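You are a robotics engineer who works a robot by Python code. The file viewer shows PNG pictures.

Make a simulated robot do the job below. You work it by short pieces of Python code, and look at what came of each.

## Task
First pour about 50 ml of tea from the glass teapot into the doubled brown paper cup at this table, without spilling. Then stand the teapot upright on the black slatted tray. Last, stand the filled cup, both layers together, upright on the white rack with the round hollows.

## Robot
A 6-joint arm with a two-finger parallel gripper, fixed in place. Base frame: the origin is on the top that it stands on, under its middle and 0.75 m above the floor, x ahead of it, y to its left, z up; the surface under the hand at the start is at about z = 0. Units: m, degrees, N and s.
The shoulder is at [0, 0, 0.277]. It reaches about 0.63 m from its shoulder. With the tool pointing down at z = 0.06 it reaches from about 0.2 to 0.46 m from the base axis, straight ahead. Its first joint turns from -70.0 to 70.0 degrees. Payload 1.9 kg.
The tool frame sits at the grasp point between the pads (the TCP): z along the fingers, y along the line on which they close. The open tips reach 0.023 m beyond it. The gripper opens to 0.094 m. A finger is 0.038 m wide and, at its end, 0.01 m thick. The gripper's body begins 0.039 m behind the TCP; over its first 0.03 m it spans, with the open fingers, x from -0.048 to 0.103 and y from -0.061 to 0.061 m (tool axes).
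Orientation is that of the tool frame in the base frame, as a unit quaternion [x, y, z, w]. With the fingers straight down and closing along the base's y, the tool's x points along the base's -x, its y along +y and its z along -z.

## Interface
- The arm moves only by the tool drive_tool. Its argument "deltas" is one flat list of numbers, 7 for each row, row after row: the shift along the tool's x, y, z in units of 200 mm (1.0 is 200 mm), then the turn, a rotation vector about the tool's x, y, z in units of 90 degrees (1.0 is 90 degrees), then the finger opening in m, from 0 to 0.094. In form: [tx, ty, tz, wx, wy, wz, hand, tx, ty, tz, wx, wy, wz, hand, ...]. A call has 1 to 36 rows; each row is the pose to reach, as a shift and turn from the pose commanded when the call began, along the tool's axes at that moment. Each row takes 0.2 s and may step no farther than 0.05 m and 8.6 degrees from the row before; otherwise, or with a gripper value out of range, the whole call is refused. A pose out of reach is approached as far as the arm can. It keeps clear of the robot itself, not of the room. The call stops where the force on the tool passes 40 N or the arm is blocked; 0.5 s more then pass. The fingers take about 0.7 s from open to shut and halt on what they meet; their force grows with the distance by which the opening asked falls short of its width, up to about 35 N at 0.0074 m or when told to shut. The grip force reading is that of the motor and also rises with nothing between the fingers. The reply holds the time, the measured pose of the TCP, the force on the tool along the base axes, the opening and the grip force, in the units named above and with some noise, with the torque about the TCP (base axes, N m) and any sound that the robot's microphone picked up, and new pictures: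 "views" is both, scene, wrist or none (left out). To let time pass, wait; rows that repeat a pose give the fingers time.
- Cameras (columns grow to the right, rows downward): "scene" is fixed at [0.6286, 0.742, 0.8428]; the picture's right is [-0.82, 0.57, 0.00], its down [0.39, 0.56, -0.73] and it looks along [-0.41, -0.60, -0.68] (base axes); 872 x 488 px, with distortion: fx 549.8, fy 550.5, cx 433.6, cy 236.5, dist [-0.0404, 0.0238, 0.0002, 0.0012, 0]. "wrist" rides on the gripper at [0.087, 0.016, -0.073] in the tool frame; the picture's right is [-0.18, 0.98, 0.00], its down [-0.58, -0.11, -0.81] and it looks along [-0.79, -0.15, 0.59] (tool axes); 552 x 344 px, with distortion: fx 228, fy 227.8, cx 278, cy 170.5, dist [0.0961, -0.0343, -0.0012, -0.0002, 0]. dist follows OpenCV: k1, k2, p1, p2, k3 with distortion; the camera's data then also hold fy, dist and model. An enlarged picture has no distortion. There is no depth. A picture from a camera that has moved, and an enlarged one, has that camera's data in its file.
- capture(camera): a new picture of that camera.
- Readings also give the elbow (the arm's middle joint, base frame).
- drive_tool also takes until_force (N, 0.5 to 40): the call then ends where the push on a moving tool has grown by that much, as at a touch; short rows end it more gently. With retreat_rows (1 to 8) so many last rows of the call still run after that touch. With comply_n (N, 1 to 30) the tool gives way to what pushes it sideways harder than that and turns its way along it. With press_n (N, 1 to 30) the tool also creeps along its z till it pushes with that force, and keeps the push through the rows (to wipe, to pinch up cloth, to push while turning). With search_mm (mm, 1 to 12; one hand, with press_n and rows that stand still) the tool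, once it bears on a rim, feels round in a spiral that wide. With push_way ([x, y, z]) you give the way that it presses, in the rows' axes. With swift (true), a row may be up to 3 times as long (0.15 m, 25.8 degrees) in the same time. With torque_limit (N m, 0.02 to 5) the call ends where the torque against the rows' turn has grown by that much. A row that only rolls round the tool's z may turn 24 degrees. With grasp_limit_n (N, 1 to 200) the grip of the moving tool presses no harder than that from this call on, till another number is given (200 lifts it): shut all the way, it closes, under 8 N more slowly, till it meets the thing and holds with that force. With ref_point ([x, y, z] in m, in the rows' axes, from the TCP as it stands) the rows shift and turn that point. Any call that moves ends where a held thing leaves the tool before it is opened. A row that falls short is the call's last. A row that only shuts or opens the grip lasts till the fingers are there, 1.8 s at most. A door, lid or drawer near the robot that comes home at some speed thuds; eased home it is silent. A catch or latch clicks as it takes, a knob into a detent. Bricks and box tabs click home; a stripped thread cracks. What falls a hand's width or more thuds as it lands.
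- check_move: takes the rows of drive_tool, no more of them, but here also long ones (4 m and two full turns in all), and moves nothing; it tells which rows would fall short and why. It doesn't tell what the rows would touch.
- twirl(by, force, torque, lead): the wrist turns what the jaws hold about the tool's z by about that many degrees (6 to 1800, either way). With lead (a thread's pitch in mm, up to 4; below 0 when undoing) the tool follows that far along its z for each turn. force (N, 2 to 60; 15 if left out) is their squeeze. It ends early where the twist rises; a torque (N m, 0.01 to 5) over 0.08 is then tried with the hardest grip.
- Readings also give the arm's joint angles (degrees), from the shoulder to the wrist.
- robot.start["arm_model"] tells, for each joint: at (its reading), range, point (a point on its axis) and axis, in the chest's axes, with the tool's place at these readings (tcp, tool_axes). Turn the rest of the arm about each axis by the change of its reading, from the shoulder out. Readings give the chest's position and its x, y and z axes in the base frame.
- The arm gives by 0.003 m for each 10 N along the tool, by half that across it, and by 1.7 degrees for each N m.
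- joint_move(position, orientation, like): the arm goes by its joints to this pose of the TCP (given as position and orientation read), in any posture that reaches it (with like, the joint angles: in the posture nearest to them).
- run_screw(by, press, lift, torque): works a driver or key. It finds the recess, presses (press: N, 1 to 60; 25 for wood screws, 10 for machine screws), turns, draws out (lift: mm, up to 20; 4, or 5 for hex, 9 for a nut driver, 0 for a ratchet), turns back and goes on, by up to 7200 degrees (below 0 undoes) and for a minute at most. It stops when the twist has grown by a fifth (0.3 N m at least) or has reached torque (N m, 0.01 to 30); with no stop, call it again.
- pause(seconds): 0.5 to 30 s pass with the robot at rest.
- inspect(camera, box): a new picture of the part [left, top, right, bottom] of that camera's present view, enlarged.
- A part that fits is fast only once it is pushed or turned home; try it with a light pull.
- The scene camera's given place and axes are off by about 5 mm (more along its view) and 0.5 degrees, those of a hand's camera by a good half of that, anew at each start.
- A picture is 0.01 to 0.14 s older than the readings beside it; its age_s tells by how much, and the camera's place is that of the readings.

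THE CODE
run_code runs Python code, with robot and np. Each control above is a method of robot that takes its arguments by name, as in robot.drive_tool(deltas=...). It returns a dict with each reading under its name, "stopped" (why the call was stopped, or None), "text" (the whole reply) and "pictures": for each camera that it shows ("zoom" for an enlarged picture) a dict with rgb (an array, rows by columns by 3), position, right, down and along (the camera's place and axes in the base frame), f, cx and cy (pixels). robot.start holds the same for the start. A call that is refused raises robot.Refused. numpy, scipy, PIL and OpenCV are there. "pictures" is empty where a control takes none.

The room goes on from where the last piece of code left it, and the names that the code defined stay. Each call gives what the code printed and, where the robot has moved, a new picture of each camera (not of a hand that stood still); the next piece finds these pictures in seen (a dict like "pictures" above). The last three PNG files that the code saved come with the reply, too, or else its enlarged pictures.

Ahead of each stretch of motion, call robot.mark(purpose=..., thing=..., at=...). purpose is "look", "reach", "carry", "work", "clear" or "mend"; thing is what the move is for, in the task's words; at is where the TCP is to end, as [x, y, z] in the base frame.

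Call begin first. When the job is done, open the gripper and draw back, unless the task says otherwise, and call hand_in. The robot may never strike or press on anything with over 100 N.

Request:
begin()

```text
The code runs in /workdir/runs/start0.
time_s: 0.0
position: [0.2382, 0.1401, 0.3744]
orientation: [0.0, 1.0, 0.002, 0.0]
force: [0.1, -0.7, -0.3]
moment: [-0.02, -0.01, 0.0]
width: 0.0938
gripper_force: 0.2
joint angles: [-30.1, 10.9, 0.0, 81.2, -33.6, 106.4, -3.7]
elbow: [0.0628, 0.0377, 0.5271]
chest position: [0.0001, -0.0003, 0.2779]
chest axes: [[1.0, 0.0004, 0.0], [-0.0004, 1.0, 0.0], [0.0, 0.0, 1.0]]
at 0 s; pictures: scene, wrist
```

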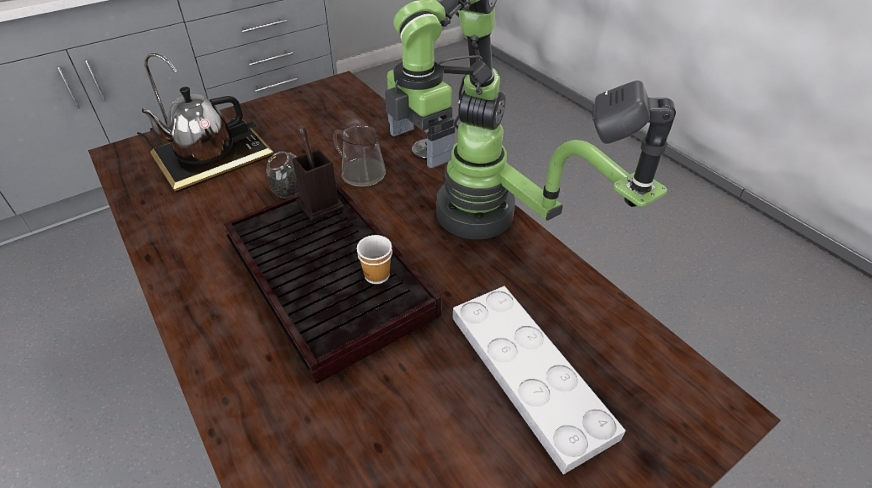

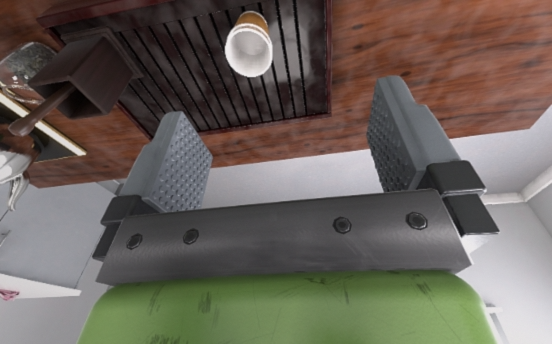

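```python
print(robot.start.keys())
print(robot.start['arm_model'])
for k,v in robot.start['pictures'].items():
    print(k,{a:b for a,b in v.items() if a!='rgb'})
from PIL import Image
z=robot.inspect(camera='scene',box=[250,100,450,230])
print(z['text'])
Image.fromarray(z['pictures']['zoom']['rgb']).save('a.png')
print({a:b for a,b in z['pictures']['zoom'].items() if a!='rgb'})
z2=robot.inspect(camera='scene',box=[210,170,470,390])
Image.fromarray(z2['pictures']['zoom']['rgb']).save('b.png')
z3=robot.inspect(camera='scene',box=[430,270,650,485])
Image.fromarray(z3['pictures']['zoom']['rgb']).save('c.png')
```

```text
dict_keys(['stopped', 'text', 'time_s', 'position', 'orientation', 'force', 'moment', 'width', 'gripper_force', 'joint angles', 'elbow', 'chest position', 'chest axes', 'pictures', 'arm_model'])
{'at': [-30.05, 10.92, 0.0, 81.18, -33.63, 106.42, -3.73], 'range': [[-68.0, 68.0], [-84.0, 118.0], [0.0, 0.0], [2.0, 147.0], [-164.0, 164.0], [-164.0, 164.0], [-172.0, 172.0]], 'point': [[0.0, 0.0, -0.107], [0.0, 0.0, 0.0], [0.0127, 0.0073, 0.0759], [0.0629, 0.0364, 0.2483], [0.1197, 0.0693, 0.2703], [0.2388, 0.1382, 0.2652], [0.2388, 0.1383, 0.2052]], 'axis': [[0.0, 0.0, -1.0], [-0.5008, 0.8655, 0.0], [0.0, 0.0, 0.0], [-0.5008, 0.8655, 0.0], [0.865, 0.5005, -0.0366], [0.0563, 0.8656, -0.4975], [0.0001, 0.003, -1.0]], 'slides': [False, False, False, False, False, False, False], 'tcp': [0.2388, 0.1387, 0.0982], 'tool_axes': [[-1.0, -0.0001, -0.0001], [-0.0001, 1.0, 0.003], [0.0001, 0.003, -1.0]]}
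scene {'position': array([0.6286, 0.742 , 0.8428]), 'right': array([-0.8238,  0.5669,  0.    ]), 'down': array([ 0.3864,  0.5616, -0.7316]), 'along': array([-0.4147, -0.6027, -0.6817]), 'f': 549.8, 'cx': 433.6, 'cy': 236.5, 'fy': 550.5, 'dist': array([-0.0404,  0.0238,  0.0002,  0.0012,  0.    ]), 'model': 'radial', 'age_s': 0.039}
wrist {'position': array([0.1527, 0.1545, 0.4475]), 'right': array([0.1818, 0.9833, 0.0034]), 'down': array([ 0.5817, -0.1104,  0.8059]), 'along': array([ 0.7928, -0.1446, -0.592 ]), 'f': 228.0, 'cx': 278.0, 'cy': 170.5, 'fy': 227.8, 'dist': array([ 0.0961, -0.0343, -0.0012, -0.0002,  0.    ]), 'model': 'radial', 'age_s': 0.031}
3.72 times; it has an f, cx and cy of its own
{'position': array([0.6286, 0.742 , 0.8428]), 'right': array([-0.8238,  0.5669,  0.    ]), 'down': array([ 0.3864,  0.5616, -0.7316]), 'along': array([-0.4147, -0.6027, -0.6817]), 'f': 2047.5, 'cx': 750.1, 'cy': 511.4, 'age_s': 0.039}
at 0 s; pictures: a.png, b.png, c.png
```

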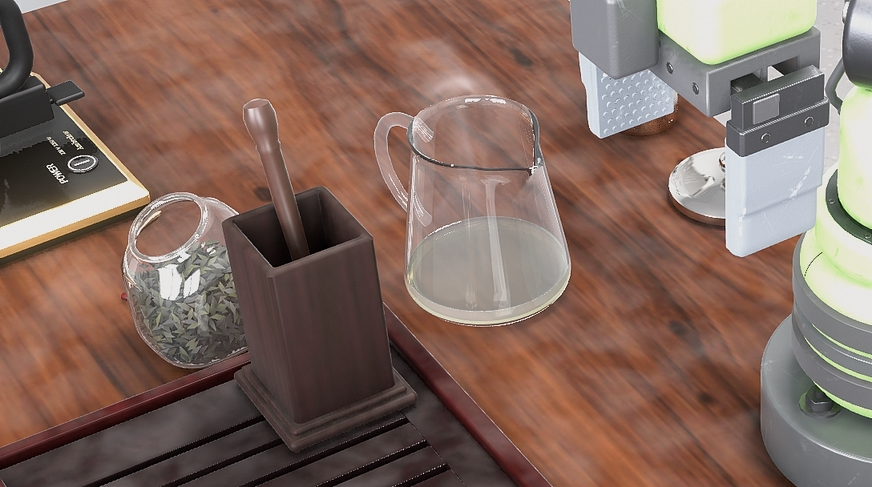

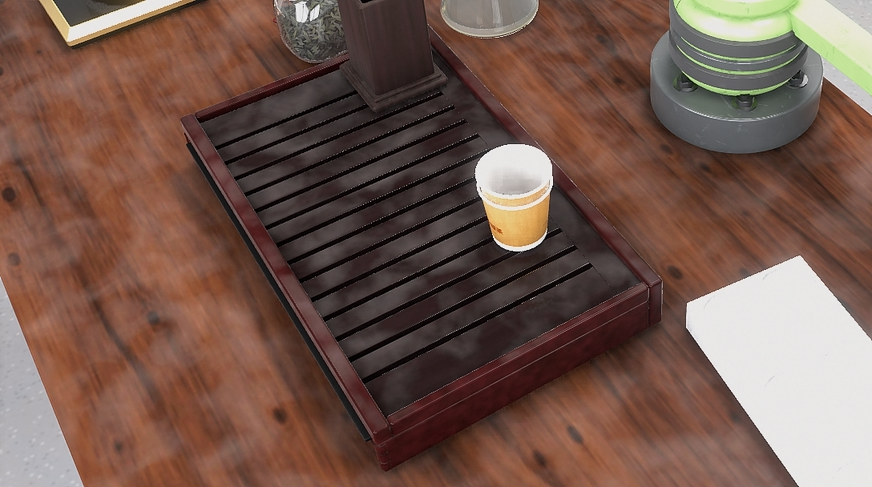

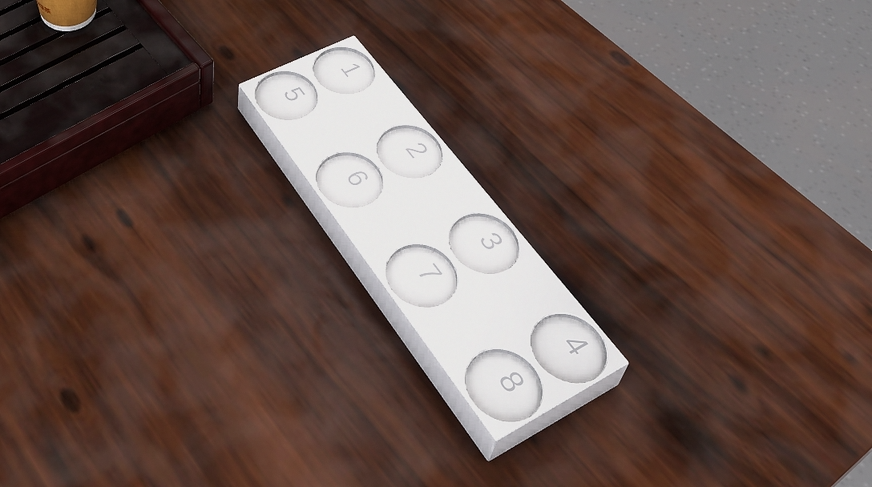

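```python
import cv2
from scipy.spatial.transform import Rotation as R
from scipy.optimize import least_squares
def ray(c,u,v):
    if 'dist' in c and c.get('dist') is not None:
        K=np.array([[c['f'],0,c['cx']],[0,c.get('fy',c['f']),c['cy']],[0,0,1]])
        p=cv2.undistortPointsIter(np.array([[[u,v]]],float),K,np.array(c['dist'],float),None,None,(3,100,1e-9))[0,0]
    else: p=[(u-c['cx'])/c['f'],(v-c['cy'])/c['f']]
    d=p[0]*np.array(c['right'])+p[1]*np.array(c['down'])+np.array(c['along'])
    return np.array(c['position']),d/np.linalg.norm(d)
def atz(c,u,v,z):
    o,d=ray(c,u,v); return o+d*(z-o[2])/d[2]
def proj(c,P):
    P=np.atleast_2d(P)-np.array(c['position'])
    x=P@np.array(c['right']);y=P@np.array(c['down']);zz=P@np.array(c['along'])
    x=x/zz;y=y/zz
    if 'dist' in c and c.get('dist') is not None:
        k1,k2,p1,p2,k3=c['dist'];r2=x*x+y*y;s=1+k1*r2+k2*r2*r2+k3*r2**3
        x,y=x*s+2*p1*x*y+p2*(r2+2*x*x),y*s+p1*(r2+2*y*y)+2*p2*x*y
    return np.stack([c['f']*x+c['cx'],c.get('fy',c['f'])*y+c['cy']],1)
def zoom(cam,box,name):
    z=robot.inspect(camera=cam,box=box)['pictures']['zoom']
    Image.fromarray(z['rgb']).save(name); return z
np.set_printoptions(precision=4,suppress=True)
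ZA=z['pictures']['zoom'];ZB=z2['pictures']['zoom'];ZC=z3['pictures']['zoom']
S0=robot.start['pictures']['scene'];W0=robot.start['pictures']['wrist']
ZP=zoom('scene',[310,113,410,194],'a.png')
ZCup=zoom('scene',[330,220,420,300],'b.png')
ZW=zoom('wrist',[180,0,340,100],'c.png')
print('pot base',atz(ZA,488,275,0))
print('tray corners z0',atz(ZB,385,470,0),atz(ZB,661,320,0))
for zz in (0.04,0.05,0.06): print(zz,atz(ZB,375,434,zz),atz(ZB,661,280,zz),atz(ZB,181,120,zz))
print('rack',atz(ZC,490,461,0),atz(ZC,619,384,0),atz(ZC,238,108,0))
for zz in (0.02,0.03,0.04): print(zz,atz(ZC,496,441,zz),atz(ZC,629,363,zz),atz(ZC,239,84,zz),atz(ZC,354,36,zz))
```

```text
pot base [ 0.1292 -0.3024  0.    ]
tray corners z0 [0.4991 0.1903 0.    ] [0.2311 0.1907 0.    ]
0.04 [0.4977 0.183  0.04  ] [0.2244 0.1806 0.04  ] [ 0.4987 -0.2626  0.04  ]
0.05 [0.4993 0.19   0.05  ] [0.2294 0.1876 0.05  ] [ 0.5003 -0.2501  0.05  ]
0.06 [0.5009 0.1969 0.06  ] [0.2345 0.1946 0.06  ] [ 0.5019 -0.2376  0.06  ]
rack [0.2546 0.554  0.    ] [0.1393 0.5664 0.    ] [0.2171 0.2093 0.    ]
0.02 [0.2506 0.551  0.02  ] [0.133 0.564 0.02 ] [0.2108 0.2013 0.02  ] [0.0938 0.2148 0.02  ]
0.03 [0.2552 0.5533 0.03  ] [0.139  0.5661 0.03  ] [0.2159 0.2078 0.03  ] [0.1003 0.2212 0.03  ]
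0.04 [0.2598 0.5556 0.04  ] [0.1451 0.5683 0.04  ] [0.221  0.2144 0.04  ] [0.1068 0.2276 0.04  ]
at 0 s; pictures: a.png, b.png, c.png
```

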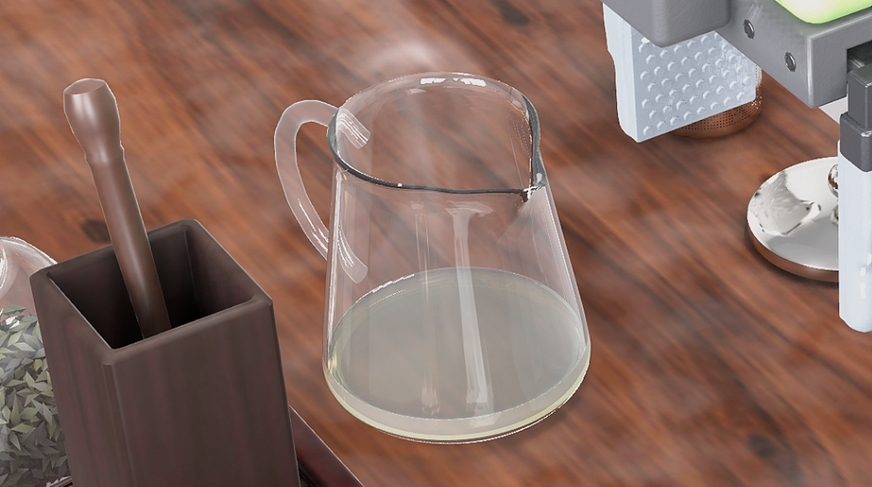

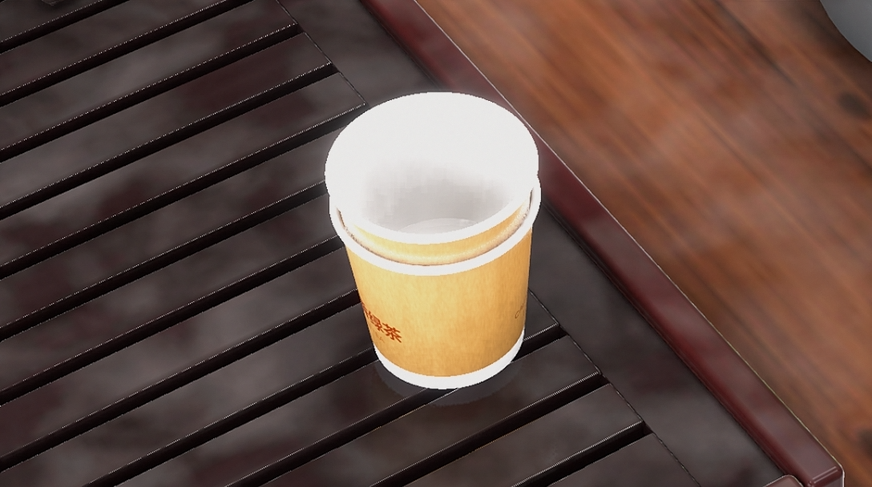

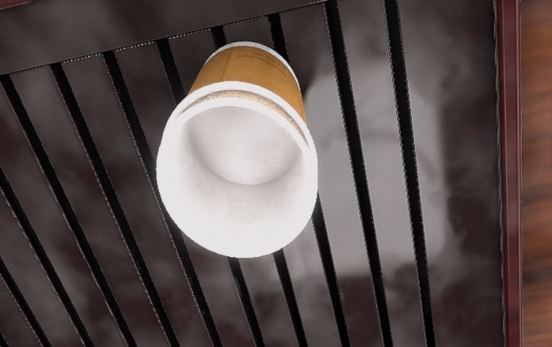

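```python
def circ(c3,r,n=360):
    t=np.linspace(0,2*np.pi,n);return np.stack([c3[0]+r*np.cos(t),c3[1]+r*np.sin(t),np.full(n,c3[2])],1)
def fitc(c,pts,z):
    P=np.array([atz(c,u,v,z) for u,v in pts])[:,:2]
    s=least_squares(lambda p:np.linalg.norm(P-p[:2],axis=1)-p[2],[*P.mean(0),0.03])
    return s.x,np.abs(s.fun).max()
rimS=[(325,172),(340,132),(380,103),(435,92),(490,104),(527,131),(539,163),(525,200),(480,232),(425,243),(370,230),(338,205)]
rimW=[(156,170),(165,130),(195,99),(235,90),(280,105),(310,143),(317,180),(303,225),(275,250),(240,257),(200,246),(168,215)]
for zz in (0.11,0.12,0.125,0.13,0.135,0.14): print(zz,fitc(ZCup,rimS,zz),fitc(ZW,rimW,zz))
bS=[(376,355),(390,373),(415,385),(445,389),(480,382),(508,364),(523,340)]
bW=[(207,62),(222,47),(245,41),(270,47),(290,65),(300,88)]
for zz in (0.04,0.045,0.05,0.055): print(zz,fitc(ZCup,bS,zz),fitc(ZW,bW,zz))
potrim=[(331,137),(338,110),(370,88),(410,76),(450,74),(490,82),(525,100),(345,166),(375,181),(405,187)]
for zz in (0.10,0.11,0.12,0.13): print('rim',zz,fitc(ZP,potrim,zz),atz(ZP,535,190,zz))
liq=[(329,350),(345,315),(380,287),(420,272),(465,267),(510,274),(550,291),(577,318),(585,343),(570,377),(530,405),(480,418),(440,420),(390,412),(350,391)]
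for zz in (0.01,0.015,0.02,0.025,0.03): print('liq',zz,fitc(ZP,liq,zz))
bot=[(350,413),(385,434),(440,444),(490,440),(530,427),(565,401)]
for zz in (0,0.003): print('bot',zz,fitc(ZP,bot,zz))
im=Image.fromarray(ZP['rgb']).crop((250,40,630,470)).resize((1140,1290),Image.LANCZOS);im.save('a.png')
```

```text
0.11 (array([0.2935, 0.0543, 0.0337]), np.float64(0.0008662508053619358)) (array([0.3152, 0.0827, 0.0347]), np.float64(0.001138326903562567))
0.12 (array([0.2981, 0.0637, 0.0332]), np.float64(0.0008544296976955787)) (array([0.3103, 0.0848, 0.0336]), np.float64(0.0011045987006352426))
0.125 (array([0.3004, 0.0684, 0.033 ]), np.float64(0.0008485191437508713)) (array([0.3079, 0.0859, 0.0331]), np.float64(0.0010877345990637152))
0.13 (array([0.3027, 0.0731, 0.0327]), np.float64(0.0008426085898181057)) (array([0.3055, 0.087 , 0.0326]), np.float64(0.0010708704976578123))
0.135 (array([0.305 , 0.0778, 0.0325]), np.float64(0.0008366980358841883)) (array([0.3031, 0.088 , 0.0321]), np.float64(0.001054006396139097))
0.14 (array([0.3072, 0.0825, 0.0323]), np.float64(0.000830787482318289)) (array([0.3007, 0.0891, 0.0316]), np.float64(0.0010371422946536465))
0.04 (array([0.2965, 0.0599, 0.0249]), np.float64(0.00013303140529369664)) (array([0.3126, 0.0848, 0.0241]), np.float64(0.00010358528291023322))
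0.045 (array([0.2986, 0.0641, 0.0248]), np.float64(0.00013220285891445485)) (array([0.3107, 0.0857, 0.0238]), np.float64(0.00010231429788327279))
0.05 (array([0.3006, 0.0684, 0.0246]), np.float64(0.00013137431252508922)) (array([0.3087, 0.0865, 0.0235]), np.float64(0.00010104331285986506))
0.055 (array([0.3027, 0.0726, 0.0244]), np.float64(0.00013054576613423866)) (array([0.3067, 0.0874, 0.0232]), np.float64(9.977232780818829e-05))
rim 0.1 (array([ 0.1182, -0.3255,  0.0429]), np.float64(0.001298398646775424)) [ 0.1058 -0.2624  0.1   ]
rim 0.11 (array([ 0.1251, -0.3111,  0.0423]), np.float64(0.0012809188585247155)) [ 0.1129 -0.2488  0.11  ]
rim 0.12 (array([ 0.132 , -0.2968,  0.0418]), np.float64(0.0012634390705952014)) [ 0.1199 -0.2353  0.12  ]
rim 0.13 (array([ 0.1389, -0.2824,  0.0412]), np.float64(0.0012459592826935956)) [ 0.127  -0.2218  0.13  ]
liq 0.01 (array([ 0.1287, -0.302 ,  0.0546]), np.float64(0.0017257811458138428))
liq 0.015 (array([ 0.1317, -0.2957,  0.0543]), np.float64(0.0017154198281996644))
liq 0.02 (array([ 0.1347, -0.2895,  0.054 ]), np.float64(0.0017050585106359248))
liq 0.025 (array([ 0.1377, -0.2832,  0.0536]), np.float64(0.0016946971929421295))
liq 0.03 (array([ 0.1407, -0.2769,  0.0533]), np.float64(0.001684335875302402))
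bot 0 (array([ 0.1314, -0.2976,  0.0528]), np.float64(0.0003281892348648077))
bot 0.003 (array([ 0.1332, -0.2939,  0.0526]), np.float64(0.00032702102451696857))
at 0 s; pictures: a.png
```

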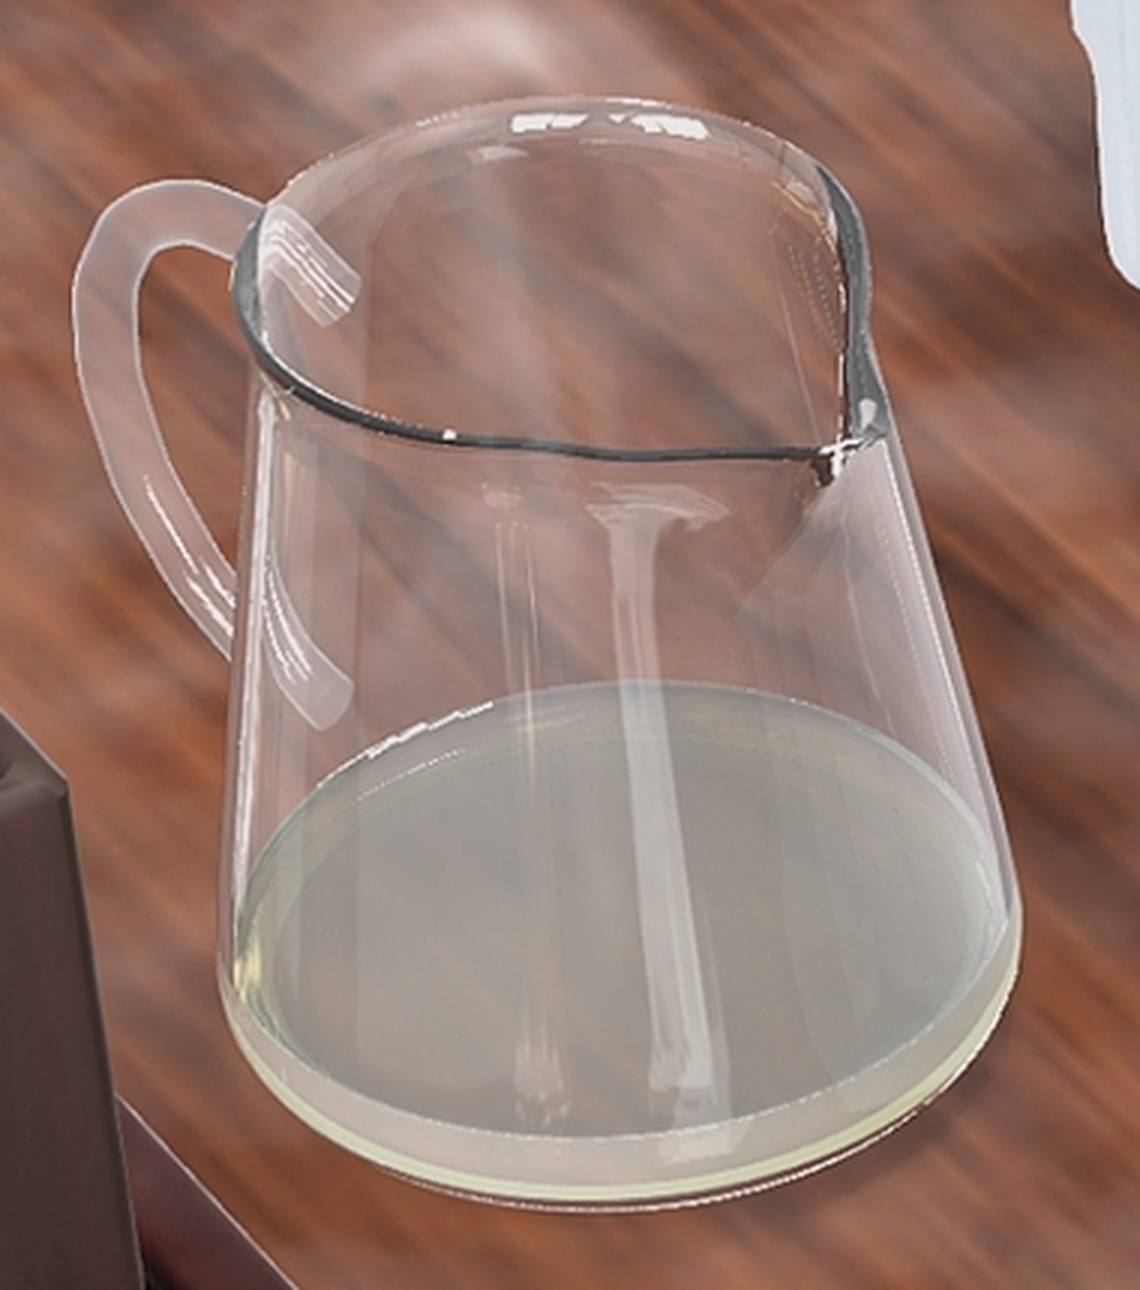

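```python
def onplane(c,u,v,p0,n):
    o,d=ray(c,u,v); return o+d*((np.array(p0)-o)@n)/(d@n)
pc=np.array([0.132,-0.297,0])
for az in (98,101,104):
    s=np.array([np.cos(np.radians(az)),np.sin(np.radians(az)),0]);n=np.array([-s[1],s[0],0])
    print(az)
    for u,v in [(345,300),(270,235),(190,212),(130,230),(105,300),(125,430),(180,550),(250,630),(335,703),(865,445)]:
        P=onplane(ZP,250+u/3,40+v/3,pc,n); print('   ',round((P-pc)@s,4),round(P[2],4))
print('holder base',[atz(ZA,u,v,0.05) for u,v in [(295,452),(417,403),(235,382)]])
for zz in (0.17,0.18,0.19):print('holder top',[atz(ZA,u,v,zz) for u,v in [(272,273),(373,238),(324,186),(223,220)]])
print('stick',[atz(ZA,258,103,zz) for zz in (0.22,0.24,0.26)])
ZBase=zoom('scene',[420,170,540,250],'a.png')
ZF=zoom('scene',[370,90,480,175],'b.png')
ZR=zoom('scene',[440,280,560,370],'c.png')
```

```text
98
    -0.0508 0.0909
    -0.0681 0.0933
    -0.0884 0.0877
    -0.1053 0.0769
    -0.1149 0.0606
    -0.1145 0.0386
    -0.1039 0.023
    -0.0875 0.0172
    -0.0669 0.0149
    0.0698 0.1257
101
    -0.0469 0.0938
    -0.0628 0.0972
    -0.0815 0.0927
    -0.0969 0.083
    -0.1057 0.0674
    -0.1054 0.0456
    -0.0957 0.0294
    -0.0807 0.0227
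    -0.0618 0.0191
    0.0651 0.1219
104
    -0.0438 0.0963
    -0.0585 0.1005
    -0.0758 0.0971
    -0.09 0.0882
    -0.0981 0.0732
    -0.0978 0.0515
    -0.0889 0.0349
    -0.075 0.0274
    -0.0575 0.0227
    0.0612 0.1185
holder base [array([ 0.3372, -0.1523,  0.05  ]), array([ 0.2573, -0.1515,  0.05  ]), array([ 0.3393, -0.2321,  0.05  ])]
holder top [array([ 0.3271, -0.1608,  0.17  ]), array([ 0.2662, -0.159 ,  0.17  ]), array([ 0.2661, -0.2217,  0.17  ]), array([ 0.3285, -0.2232,  0.17  ])]
holder top [array([ 0.3316, -0.1474,  0.18  ]), array([ 0.2716, -0.1456,  0.18  ]), array([ 0.2715, -0.2074,  0.18  ]), array([ 0.333 , -0.2088,  0.18  ])]
holder top [array([ 0.336, -0.134,  0.19 ]), array([ 0.277 , -0.1322,  0.19  ]), array([ 0.2769, -0.1931,  0.19  ]), array([ 0.3374, -0.1945,  0.19  ])]
stick [array([ 0.2871, -0.2472,  0.22  ]), array([ 0.2981, -0.2154,  0.24  ]), array([ 0.309 , -0.1837,  0.26  ])]
at 0 s; pictures: a.png, b.png, c.png
```

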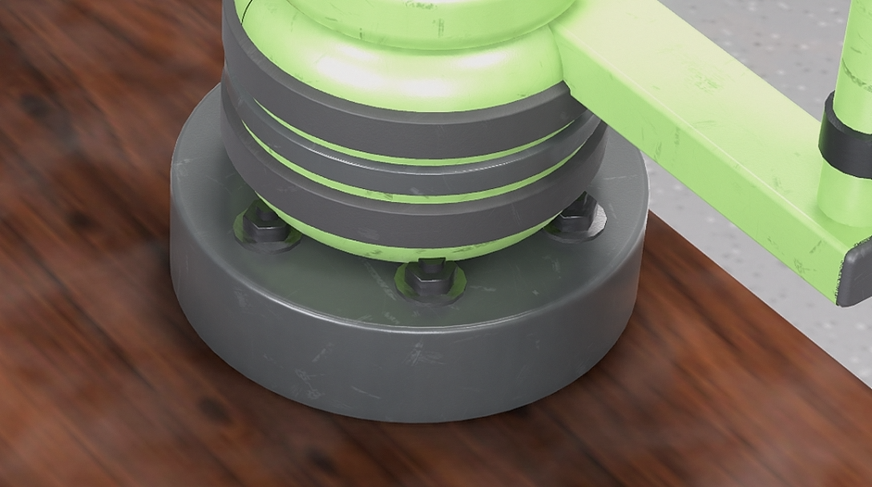

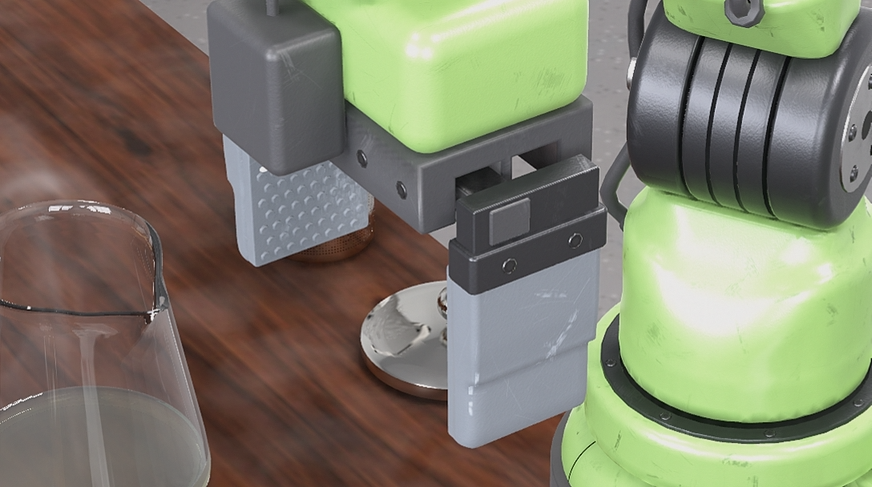

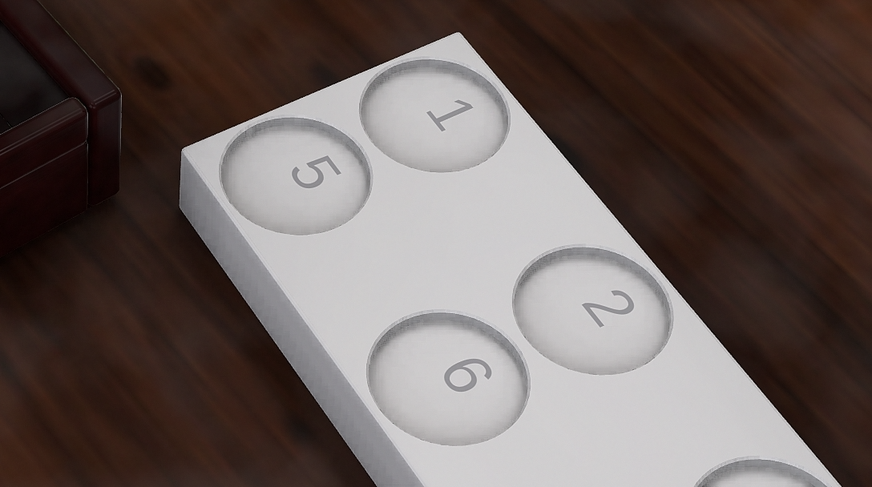

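```python
basep=[(180,305),(205,345),(250,381),(310,408),(370,420),(420,423),(480,417),(540,399),(590,367),(625,325)]
print('base',fitc(ZBase,basep,0))
p0=np.array(robot.start['position']);R0=R.from_quat(robot.start['orientation'])
for q in [(-0.019,0.057,0.023),(0.019,0.057,0.023),(-0.019,0.047,0.023),(-0.019,-0.047,0.023),(0.019,-0.047,0.023),(-0.019,-0.057,0.023)]:
    print(q,proj(ZF,p0+R0.apply(q)),proj(W0,p0+R0.apply(q)))
h5=[(221,172),(235,138),(265,120),(300,118),(340,131),(366,157),(372,182),(358,213),(330,230),(298,235),(260,226),(232,203)]
h6=[(367,375),(380,335),(410,315),(445,311),(490,324),(520,352),(530,385),(517,419),(490,438),(452,445),(410,434),(380,408)]
print(fitc(ZR,h5,0.03),fitc(ZR,h6,0.03))
AM=robot.start['arm_model']
JI=[0,1,3,4,5,6]
CH=np.array([0,0,0.277])
def fk(q6):
    q=np.array(AM['at'],float);q[JI]=q6
    Rm=np.eye(3);t=np.zeros(3);pts=[]
    for i in JI:
        a=np.array(AM['axis'][i]);a=a/np.linalg.norm(a);p=np.array(AM['point'][i])
        pts.append(Rm@p+t+CH)
        Ri=R.from_rotvec(a*np.radians(q[i]-AM['at'][i])).as_matrix()
        t=t+Rm@(p-Ri@p);Rm=Rm@Ri
    return Rm@np.array(AM['tcp'])+t+CH,R.from_matrix(Rm@np.array(AM['tool_axes']).T),pts
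def ik(p,Rt,q0):
    def f(q):
        a,b,_=fk(q);return np.r_[(a-p)*5,(b*Rt.inv()).as_rotvec()]
    s=least_squares(f,q0);return s.x,np.abs(s.fun).max()
def down(az):  # tool x azimuth
    a=np.radians(az);x=np.array([np.cos(a),np.sin(a),0]);zv=np.array([0,0,-1.]);return R.from_matrix(np.stack([x,np.cross(zv,x),zv],1))
q0=np.array(AM['at'])[JI]
s=np.array([np.cos(np.radians(102)),np.sin(np.radians(102)),0])
for tilt in (0,10,20,30):
    Rt=down(102)*R.from_euler('y',tilt,degrees=True)
    print(tilt,Rt.apply([0,0,1]),ik(np.array([0.132,-0.287,0.09])-0.085*s,Rt,[66,40,80,0,60,0]))
print(robot.start['text'])
```

```text
base (array([-0.0086, -0.0142,  0.0896]), np.float64(0.00034978602730989516))
(-0.019, 0.057, 0.023) [[474.3927 492.1012]] [[383.7652 133.5158]]
(0.019, 0.057, 0.023) [[592.5347 443.3335]] [[400.9644  71.3922]]
(-0.019, 0.047, 0.023) [[452.8662 473.3518]] [[365.1747 135.9732]]
(-0.019, -0.047, 0.023) [[264.9924 309.7151]] [[213.6874 154.9715]]
(0.019, -0.047, 0.023) [[378.5148 267.5827]] [[182.6512 107.3254]]
(-0.019, -0.057, 0.023) [[246.4259 293.5437]] [[199.0023 156.7053]]
(array([0.19  , 0.2402, 0.0264]), np.float64(0.0004571311059049718)) (array([0.2006, 0.3358, 0.0266]), np.float64(0.00023536228974243428))
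0 [ 0.  0. -1.] (array([ 67.9944,  60.9996,  73.1612, -14.1371,  53.4573,  -4.1274]), np.float64(1.6769574617825353e-10))
10 [-0.0361  0.1699 -0.9848] (array([ 68.6692,  68.0773,  56.9047, -19.7657,  76.5814, -13.1071]), np.float64(1.2364937407305376e-08))
20 [-0.0711  0.3345 -0.9397] (array([ 69.2422,  80.1892,  30.8599, -31.4173, 107.7147, -26.2263]), np.float64(3.42430525601678e-08))
30 [-0.104   0.4891 -0.866 ] (array([ 69.7521,  89.2283,  12.2624, -44.8068, 133.2528, -40.6412]), np.float64(0.061551953459232644))
time_s: 0.0
position: [0.2382, 0.1401, 0.3744]
orientation: [0.0, 1.0, 0.002, 0.0]
force: [0.1, -0.7, -0.3]
moment: [-0.02, -0.01, 0.0]
width: 0.0938
gripper_force: 0.2
joint angles: [-30.1, 10.9, 0.0, 81.2, -33.6, 106.4, -3.7]
elbow: [0.0628, 0.0377, 0.5271]
chest position: [0.0001, -0.0003, 0.2779]
chest axes: [[1.0, 0.0004, 0.0], [-0.0004, 1.0, 0.0], [0.0, 0.0, 1.0]]
at 0 s; pictures: none, as the robot has not moved
```

```python
def cor(c,x):
    c2=dict(c);Rr=R.from_rotvec(x[3:6])
    c2['position']=np.array(c['position'])+x[:3]
    for k in ('right','down','along'): c2[k]=Rr.apply(c[k])
    return c2
fing=[((-0.019,0.057,0.023),(470,451)),((0.019,0.057,0.023),(587,402)),((-0.019,-0.047,0.023),(256,268)),((0.019,-0.047,0.023),(371,226))]
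def res(x):
    r=list(x[:3]/0.006)+list(x[3:6]/np.radians(0.5))
    for q,uv in fing: r+=list((proj(cor(ZF,x),p0+R0.apply(q))[0]-uv)/5)
    r+=list(fitc(cor(ZBase,x),basep,0)[0][:2]/0.001)
    a=fitc(cor(ZCup,x),rimS,x[6])[0];b=fitc(ZW,rimW,x[6])[0]
    r+=list((a-b)[:2]/0.003)
    return np.array(r)
sol=least_squares(res,np.r_[np.zeros(6),0.13],x_scale=0.01);XS=sol.x[:6]
print(sol.x,np.degrees(sol.x[3:6]),sol.fun)
C=lambda c:cor(c,XS)
for zz in (0.12,0.125,0.13): print('cuprim',zz,fitc(C(ZCup),rimS,zz)[0],fitc(ZW,rimW,zz)[0])
for zz in (0.045,0.05,0.055): print('cupbot',zz,fitc(C(ZCup),bS,zz)[0],fitc(ZW,bW,zz)[0])
for zz in (0.115,0.12,0.125): print('rim',zz,fitc(C(ZP),potrim,zz)[0],atz(C(ZP),538,189,zz))
for zz in (0.01,0.015,0.02): print('liq',zz,fitc(C(ZP),liq,zz)[0])
for zz in (0,0.003): print('bot',zz,fitc(C(ZP),bot,zz)[0])
print('holder base',[atz(C(ZA),u,v,0.05) for u,v in [(295,452),(417,403),(235,382)]])
print('holder top',[atz(C(ZA),u,v,0.17) for u,v in [(272,273),(373,238),(324,186),(223,220)]])
def tri(obs):
    A=np.zeros((3,3));b=np.zeros(3)
    for c,u,v in obs:
        o,d=ray(c,u,v);M=np.eye(3)-np.outer(d,d);A+=M;b+=M@o
    P=np.linalg.solve(A,b)
    return P,[round(float(np.linalg.norm(np.cross(P-ray(c,u,v)[0],ray(c,u,v)[1]))),4) for c,u,v in obs]
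print('stick',tri([(C(ZA),258,105),(W0,16,129)]))
print('tray',tri([(C(ZB),375,434),(W0,332,116)]))
print('jar',atz(C(ZA),205,325,0.0),'lid',atz(C(ZF),450,345,0.01))
print(fitc(C(ZR),h5,0.03),fitc(C(ZR),h6,0.03))
```

```text
[ 0.0002  0.0019 -0.0088  0.0043  0.001   0.0012  0.1276] [0.2461 0.0572 0.0678] [ 0.0274  0.3094 -1.4698  0.4922  0.1145  0.1356 -0.4513  0.0665 -0.0321
  0.2479  0.3782  0.2607  0.2628  0.3636  0.0919  0.3475  0.1171 -0.1526]
cuprim 0.12 [0.3035 0.0789 0.0326] [0.3103 0.0848 0.0336]
cuprim 0.125 [0.3058 0.0835 0.0324] [0.3079 0.0859 0.0331]
cuprim 0.13 [0.3081 0.0882 0.0322] [0.3055 0.087  0.0326]
cupbot 0.045 [0.3034 0.0785 0.0244] [0.3107 0.0857 0.0238]
cupbot 0.05 [0.3055 0.0827 0.0243] [0.3087 0.0865 0.0235]
cupbot 0.055 [0.3075 0.087  0.0241] [0.3067 0.0874 0.0232]
rim 0.115 [ 0.1379 -0.2812  0.0412] [ 0.1245 -0.2208  0.115 ]
rim 0.12 [ 0.1414 -0.2741  0.0409] [ 0.128  -0.2141  0.12  ]
rim 0.125 [ 0.1448 -0.2669  0.0407] [ 0.1315 -0.2074  0.125 ]
liq 0.01 [ 0.1369 -0.2812  0.0537]
liq 0.015 [ 0.1399 -0.275   0.0533]
liq 0.02 [ 0.1429 -0.2688  0.053 ]
bot 0 [ 0.1395 -0.2774  0.0521]
bot 0.003 [ 0.1412 -0.2737  0.0519]
holder base [array([ 0.3421, -0.1335,  0.05  ]), array([ 0.2634, -0.133 ,  0.05  ]), array([ 0.3444, -0.2117,  0.05  ])]
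holder top [array([ 0.3332, -0.1399,  0.17  ]), array([ 0.2734, -0.1383,  0.17  ]), array([ 0.2734, -0.1995,  0.17  ]), array([ 0.3347, -0.2008,  0.17  ])]
stick (array([ 0.302 , -0.2017,  0.2299]), [0.0021, 0.0021])
tray (array([0.5017, 0.2094, 0.0578]), [0.0013, 0.0013])
jar [ 0.3182 -0.3384  0.    ] lid [-0.0456 -0.2629  0.01  ]
(array([0.1957, 0.2515, 0.026 ]), np.float64(0.0004039436968739443)) (array([0.2058, 0.3456, 0.0263]), np.float64(0.0002618741345611665))
at 0 s; pictures: none, as the robot has not moved
```

```python
from scipy.interpolate import CubicSpline, PchipInterpolator
CMD={'p':p0.copy(),'R':R.from_quat([0,1,0,0]),'w':0.094}
def rows_of(poses):
    out=[]
    for p,Rt,w in poses:
        d=CMD['R'].inv().apply(p-CMD['p'])/0.2
        r=(CMD['R'].inv()*Rt).as_rotvec(degrees=True)/90
        out+= [*map(float,d),*map(float,r),float(w)]
    return out
def steps(poses):
    pp,RR=CMD['p'],CMD['R'];m=[0,0]
    for p,Rt,w in poses:
        m=[max(m[0],np.linalg.norm(p-pp)),max(m[1],np.degrees((RR.inv()*Rt).magnitude()))];pp,RR=p,Rt
    return np.round(m,4)
LOG=[]
def go(poses,show=True,**kw):
    r=robot.drive_tool(deltas=rows_of(poses),**kw)
    CMD['p'],CMD['R'],CMD['w']=np.array(poses[-1][0]),poses[-1][1],poses[-1][2]
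    LOG.append(r)
    if show:
        print(r['text'])
        print('err',np.array(r['position'])-CMD['p'],(R.from_quat(r['orientation'])*CMD['R'].inv()).as_rotvec(degrees=True))
    return r
def ease(n):
    t=np.arange(1,n+1)/n;return t*t*(3-2*t)
def mj(n):
    t=np.arange(1,n+1)/n;return 10*t**3-15*t**4+6*t**5
def dirv(az): return np.array([np.cos(np.radians(az)),np.sin(np.radians(az)),0])
LIP=np.array([0.082+0.061,0,-0.030])
for az in (70,85,102,115,130):
    q=np.array([10,20,80,0,80,0.]);print('az',az)
    for th in (0,30,60,75,90,100):
        Rt=down(az)*R.from_euler('y',-th,degrees=True)
        lip=np.array([0.307,0.086,0.15+0.08*max(0,1-th/65)])-0.01*dirv(az)
        p=lip-Rt.apply(LIP)
        q,e=ik(p,Rt,q);print('  ',th,p,np.round(q),round(e,4))
```

```text
az 70
   0 [ 0.2547 -0.0578  0.2   ] [ 13.  21. 120. -12.  45.  85.] 0.0
   30 [ 0.2561 -0.0539  0.2386] [ -5.  23. 111. -51.  75. 112.] 0.0
   60 [ 0.2702 -0.015   0.265 ] [-21.  37.  95. -80. 116. 107.] 0.0
   75 [0.281  0.0146 0.2804] [ -26.   47.   83. -104.  145.   87.] 0.0
   90 [0.2933 0.0484 0.293 ] [ -31.   53.   79. -142.  180.   54.] 0.0735
   100 [0.302  0.0722 0.296 ] [ -33.   55.   82. -147.  180.   54.] 0.1744
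az 85
   0 [ 0.2937 -0.0664  0.2   ] [ 13.  28. 108. -14.  52.  69.] 0.0
   30 [ 0.294  -0.0623  0.2386] [ -4.  26. 106. -54.  70. 101.] 0.0
   60 [ 0.2976 -0.0211  0.265 ] [-22.  36.  98. -84. 104. 107.] 0.0
   75 [0.3004 0.0103 0.2804] [ -29.   44.   90. -101.  127.   97.] 0.0
   90 [0.3035 0.0462 0.293 ] [ -34.   52.   81. -131.  160.   70.] 0.0
   100 [0.3057 0.0713 0.296 ] [ -37.   55.   82. -155.  180.   51.] 0.0694
az 102
   0 [ 0.3388 -0.0637  0.2   ] [ 11.  36.  92. -16.  61.  51.] 0.0
   30 [ 0.3379 -0.0596  0.2386] [ -4.  29.  99. -55.  63.  88.] 0.0
   60 [ 0.3293 -0.0191  0.265 ] [-22.  34. 102. -88.  90. 108.] 0.0
   75 [0.3228 0.0117 0.2804] [ -30.   40.   99. -102.  110.  106.] 0.0
   90 [0.3153 0.0469 0.293 ] [ -37.   47.   94. -119.  133.   95.] 0.0
   100 [0.3101 0.0716 0.296 ] [ -40.   53.   90. -137.  153.   80.] 0.0
az 115
   0 [ 0.3717 -0.0527  0.2   ] [  8.  42.  80. -19.  69.  38.] 0.0
   30 [ 0.3699 -0.0489  0.2386] [ -5.  32.  94. -53.  58.  78.] 0.0
   60 [ 0.3524 -0.0114  0.265 ] [-22.  33. 105. -93.  79. 110.] 0.0
   75 [0.3391 0.0171 0.2804] [ -31.   37.  106. -106.   98.  112.] 0.0
   90 [0.3239 0.0497 0.293 ] [ -38.   43.  104. -120.  120.  107.] 0.0
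   100 [0.3132 0.0727 0.296 ] [ -42.   48.  102. -131.  137.   99.] 0.0
az 130
   0 [ 0.4053 -0.0312  0.2   ] [  4.  49.  64. -22.  78.  23.] 0.0
   30 [ 0.4027 -0.028   0.2386] [ -6.  35.  88. -50.  52.  65.] 0.0
   60 [0.3761 0.0037 0.265 ] [-22.  31. 108. -99.  66. 113.] 0.0
   75 [0.3558 0.0278 0.2804] [ -31.   33.  113. -114.   86.  120.] 0.0
   90 [0.3327 0.0554 0.293 ] [ -39.   38.  115. -126.  109.  119.] 0.0
   100 [0.3165 0.0747 0.296 ] [ -44.   44.  115. -134.  125.  114.] 0.0
at 0 s; pictures: none, as the robot has not moved
```

```python
def path(pts,azs,ws,n,prof=ease,ths=None):
    pts=np.array(pts,float);d=np.r_[0,np.cumsum(np.linalg.norm(np.diff(pts,axis=0),axis=1))];d/=d[-1]
    sp=PchipInterpolator(d,pts);sa=PchipInterpolator(d,azs);sw=PchipInterpolator(d,ws)
    st=PchipInterpolator(d,ths if ths is not None else np.zeros(len(d)))
    return [(sp(u),down(float(sa(u)))*R.from_euler('y',-float(st(u)),degrees=True),float(np.clip(sw(u),0,0.094))) for u in prof(n)]
def joints(poses,q):
    for p,Rt,w in poses:
        q,e=ik(p,Rt,q);print(p,np.round(q),round(e,4))
a0=np.degrees(np.arctan2(p0[1],p0[0]));a1=-60.5
P=[]
for u in ease(16):
    P.append(((0.2763+(0.265-0.2763)*u)*dirv(a0+(a1-a0)*u)+[0,0,0.3744+(0.24-0.3744)*u**1.5],down(180+(102.6-180)*u),0.094))
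print(steps(P));joints(P[::3],q0)
chk=robot.check_move(deltas=rows_of(P));print(chk['text'])
```

```text
[0.0423 7.2185]
[0.2405 0.1357 0.3742] [-29.  11.  81. -34. 106.  -3.] 0.0
[0.2636 0.0768 0.3661] [-16.  10.  84. -32. 103.  -4.] 0.0
[ 0.2699 -0.0309  0.3395] [  7.  10.  92. -28.  93.  -3.] 0.0
[ 0.2285 -0.1412  0.2984] [ 32.  11. 103. -22.  78.  -1.] 0.0
[ 0.1634 -0.2099  0.2582] [ 52.  14. 111. -18.  65.   1.] 0.0
[ 0.1305 -0.2306  0.24  ] [ 61.  16. 114. -16.  59.   1.] 0.0
every row is in reach
at 0 s; pictures: scene, wrist
```

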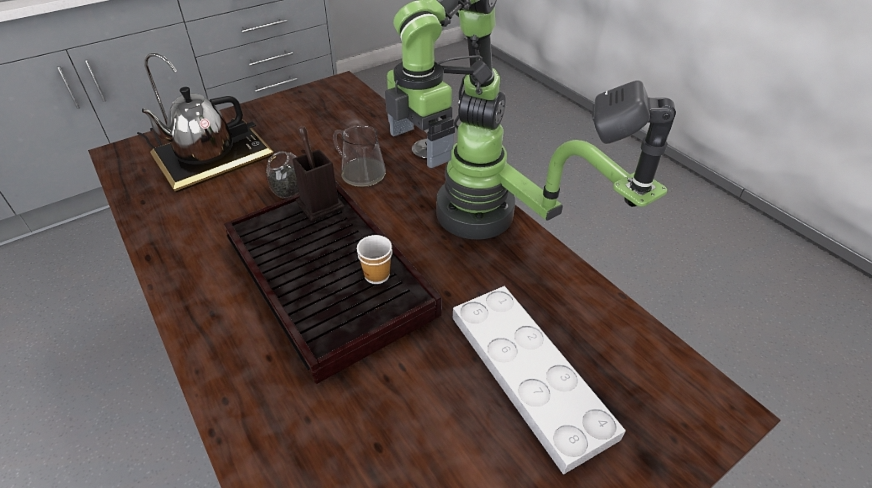

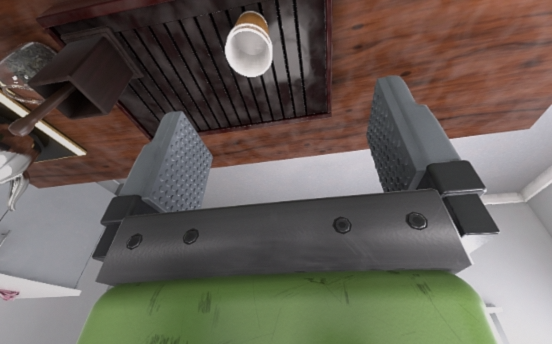

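```python
ZCup0=zoom('scene',[354,232,396,266],'c.png')
ZLiq0=zoom('scene',[338,152,390,190],'liq0.png')
robot.mark(purpose='reach',thing='glass teapot',at=[0.158,-0.356,0.088])
r1=go(P,views='both')
W1=r1['pictures']['wrist']
ZW1=zoom('wrist',[150,0,390,150],'a.png')
ZS1=zoom('scene',[290,40,450,195],'b.png')
```

```text
time_s: 3.7
position: [0.129, -0.2329, 0.2397]
orientation: [0.624, 0.781, 0.003, 0.0]
force: [-0.2, 0.2, 0.2]
moment: [-0.05, -0.04, -0.01]
width: 0.0938
gripper_force: 0.1
joint angles: [60.8, 16.2, 0.0, 113.5, -15.3, 58.9, 0.4]
elbow: [0.0452, -0.0835, 0.519]
joints allow a turn about the tool's z of: [170.0, -170.0]
chest position: [0.0001, -0.0003, 0.2779]
chest axes: [[1.0, 0.0, 0.0], [0.0, 1.0, 0.0], [0.0, 0.0, 1.0]]
err [-0.0015 -0.0023 -0.0003] [ 0.2684 -0.215   0.152 ]
at 4 s; pictures: scene, wrist, liq0.png, a.png, b.png
```

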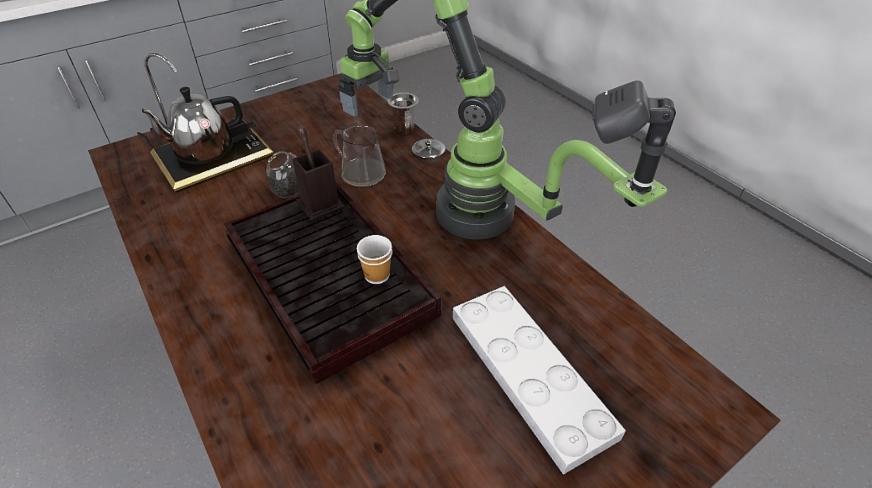

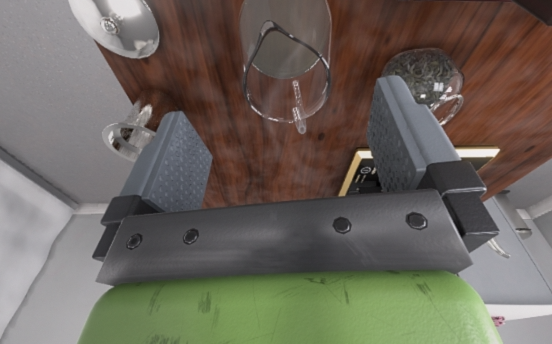

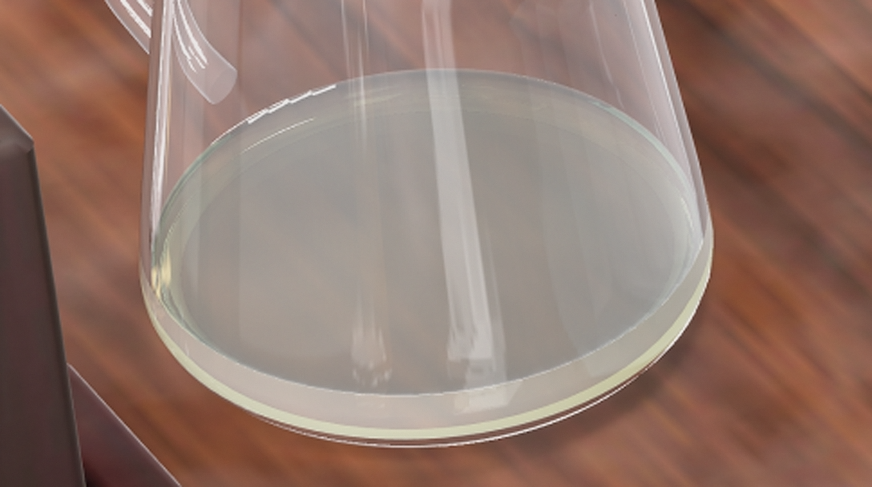

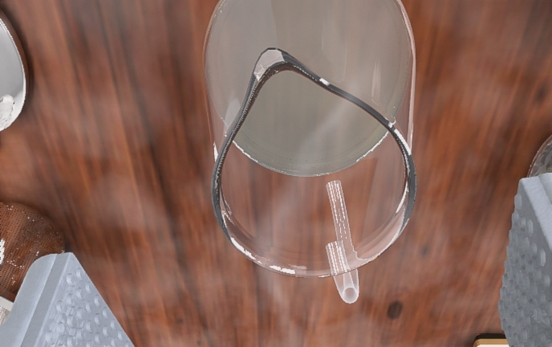

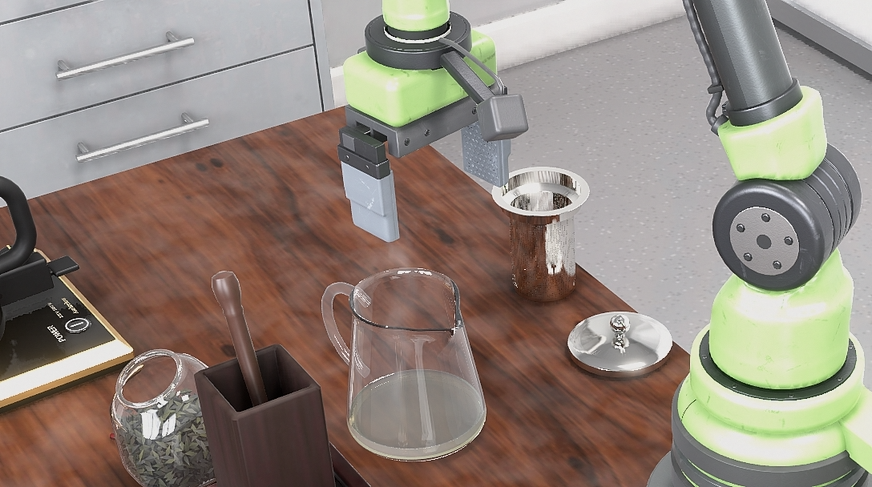

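```python
print(ZW1['position'],W1['position'])
rimW1=[(213,185),(217,215),(235,246),(262,265),(300,275),(335,273),(370,260),(398,233),(412,200),(412,165)]
for zz in (0.11,0.115,0.12,0.125): print('rim',zz,fitc(C(ZP),potrim,zz)[0],fitc(ZW1,rimW1,zz))
f3=lambda u,v:(C(ZP),250+u/3,40+v/3)
print('lip',tri([f3(868,447),(ZW1,271,49)]))
print('up',tri([f3(345,302),(ZW1,334,243)]))
print('low',tri([f3(337,703),(ZW1,333,182)]))
liqW=[(240,150),(270,169),(310,177),(350,167),(380,143)]
for zz in (0.01,0.015,0.02): print('liq',zz,fitc(C(ZP),liq,zz)[0],fitc(ZW1,liqW,zz))
print('handle tip',[atz(ZW1,350,303,zz) for zz in (0.08,0.09,0.1)])
p1=np.array(r1['position']);R1=R.from_quat(r1['orientation'])
for q in [(-0.019,0.057,0.023),(0.019,0.057,0.023),(0.019,0.047,0.023),(-0.019,-0.047,0.023),(0.019,-0.047,0.023),(0.019,-0.057,0.023)]:
    print(q,proj(C(ZS1),p1+R1.apply(q)))
ZW1b=zoom('wrist',[230,10,345,140],'a.png')
Image.fromarray(ZW1b['rgb']).resize((1380,867),Image.LANCZOS).save('a.png')
Image.fromarray(ZS1['rgb']).crop((300,100,560,300)).resize((1040,800),Image.LANCZOS).save('b.png')
print(ZW1b['rgb'].shape)
```

```text
[ 0.1275 -0.1447  0.3131] [ 0.1275 -0.1447  0.3131]
rim 0.11 [ 0.1345 -0.2883  0.0415] (array([ 0.1419, -0.2817,  0.0429]), np.float64(0.0005083432952269831))
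rim 0.115 [ 0.1379 -0.2812  0.0412] (array([ 0.1415, -0.2783,  0.0418]), np.float64(0.0004958286892608119))
rim 0.12 [ 0.1414 -0.2741  0.0409] (array([ 0.1412, -0.2749,  0.0408]), np.float64(0.0004833140833356564))
rim 0.125 [ 0.1448 -0.2669  0.0407] (array([ 0.1408, -0.2715,  0.0397]), np.float64(0.0004707994773010954))
lip (array([ 0.1236, -0.2217,  0.1142]), [0.0001, 0.0001])
up (array([ 0.1542, -0.3117,  0.0996]), [0.0005, 0.0005])
low (array([ 0.1579, -0.3232,  0.0291]), [0.0008, 0.0008])
liq 0.01 [ 0.1369 -0.2812  0.0537] (array([ 0.142 , -0.2801,  0.053 ]), np.float64(0.00038427657399083687))
liq 0.015 [ 0.1399 -0.275   0.0533] (array([ 0.1417, -0.2779,  0.0522]), np.float64(0.00037793746853232585))
liq 0.02 [ 0.1429 -0.2688  0.053 ] (array([ 0.1415, -0.2756,  0.0513]), np.float64(0.00037159836302263355))
handle tip [array([ 0.1708, -0.3714,  0.08  ]), array([ 0.169 , -0.3616,  0.09  ]), array([ 0.1671, -0.3519,  0.1   ])]
(-0.019, 0.057, 0.023) [[355.729  222.4586]]
(0.019, 0.057, 0.023) [[391.876  241.8084]]
(0.019, 0.047, 0.023) [[402.8458 236.3136]]
(-0.019, -0.047, 0.023) [[465.0841 169.3649]]
(0.019, -0.047, 0.023) [[501.2577 187.0186]]
(0.019, -0.057, 0.023) [[511.2515 182.0127]]
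(347, 552, 3)
at 4 s; pictures: a.png, b.png
```

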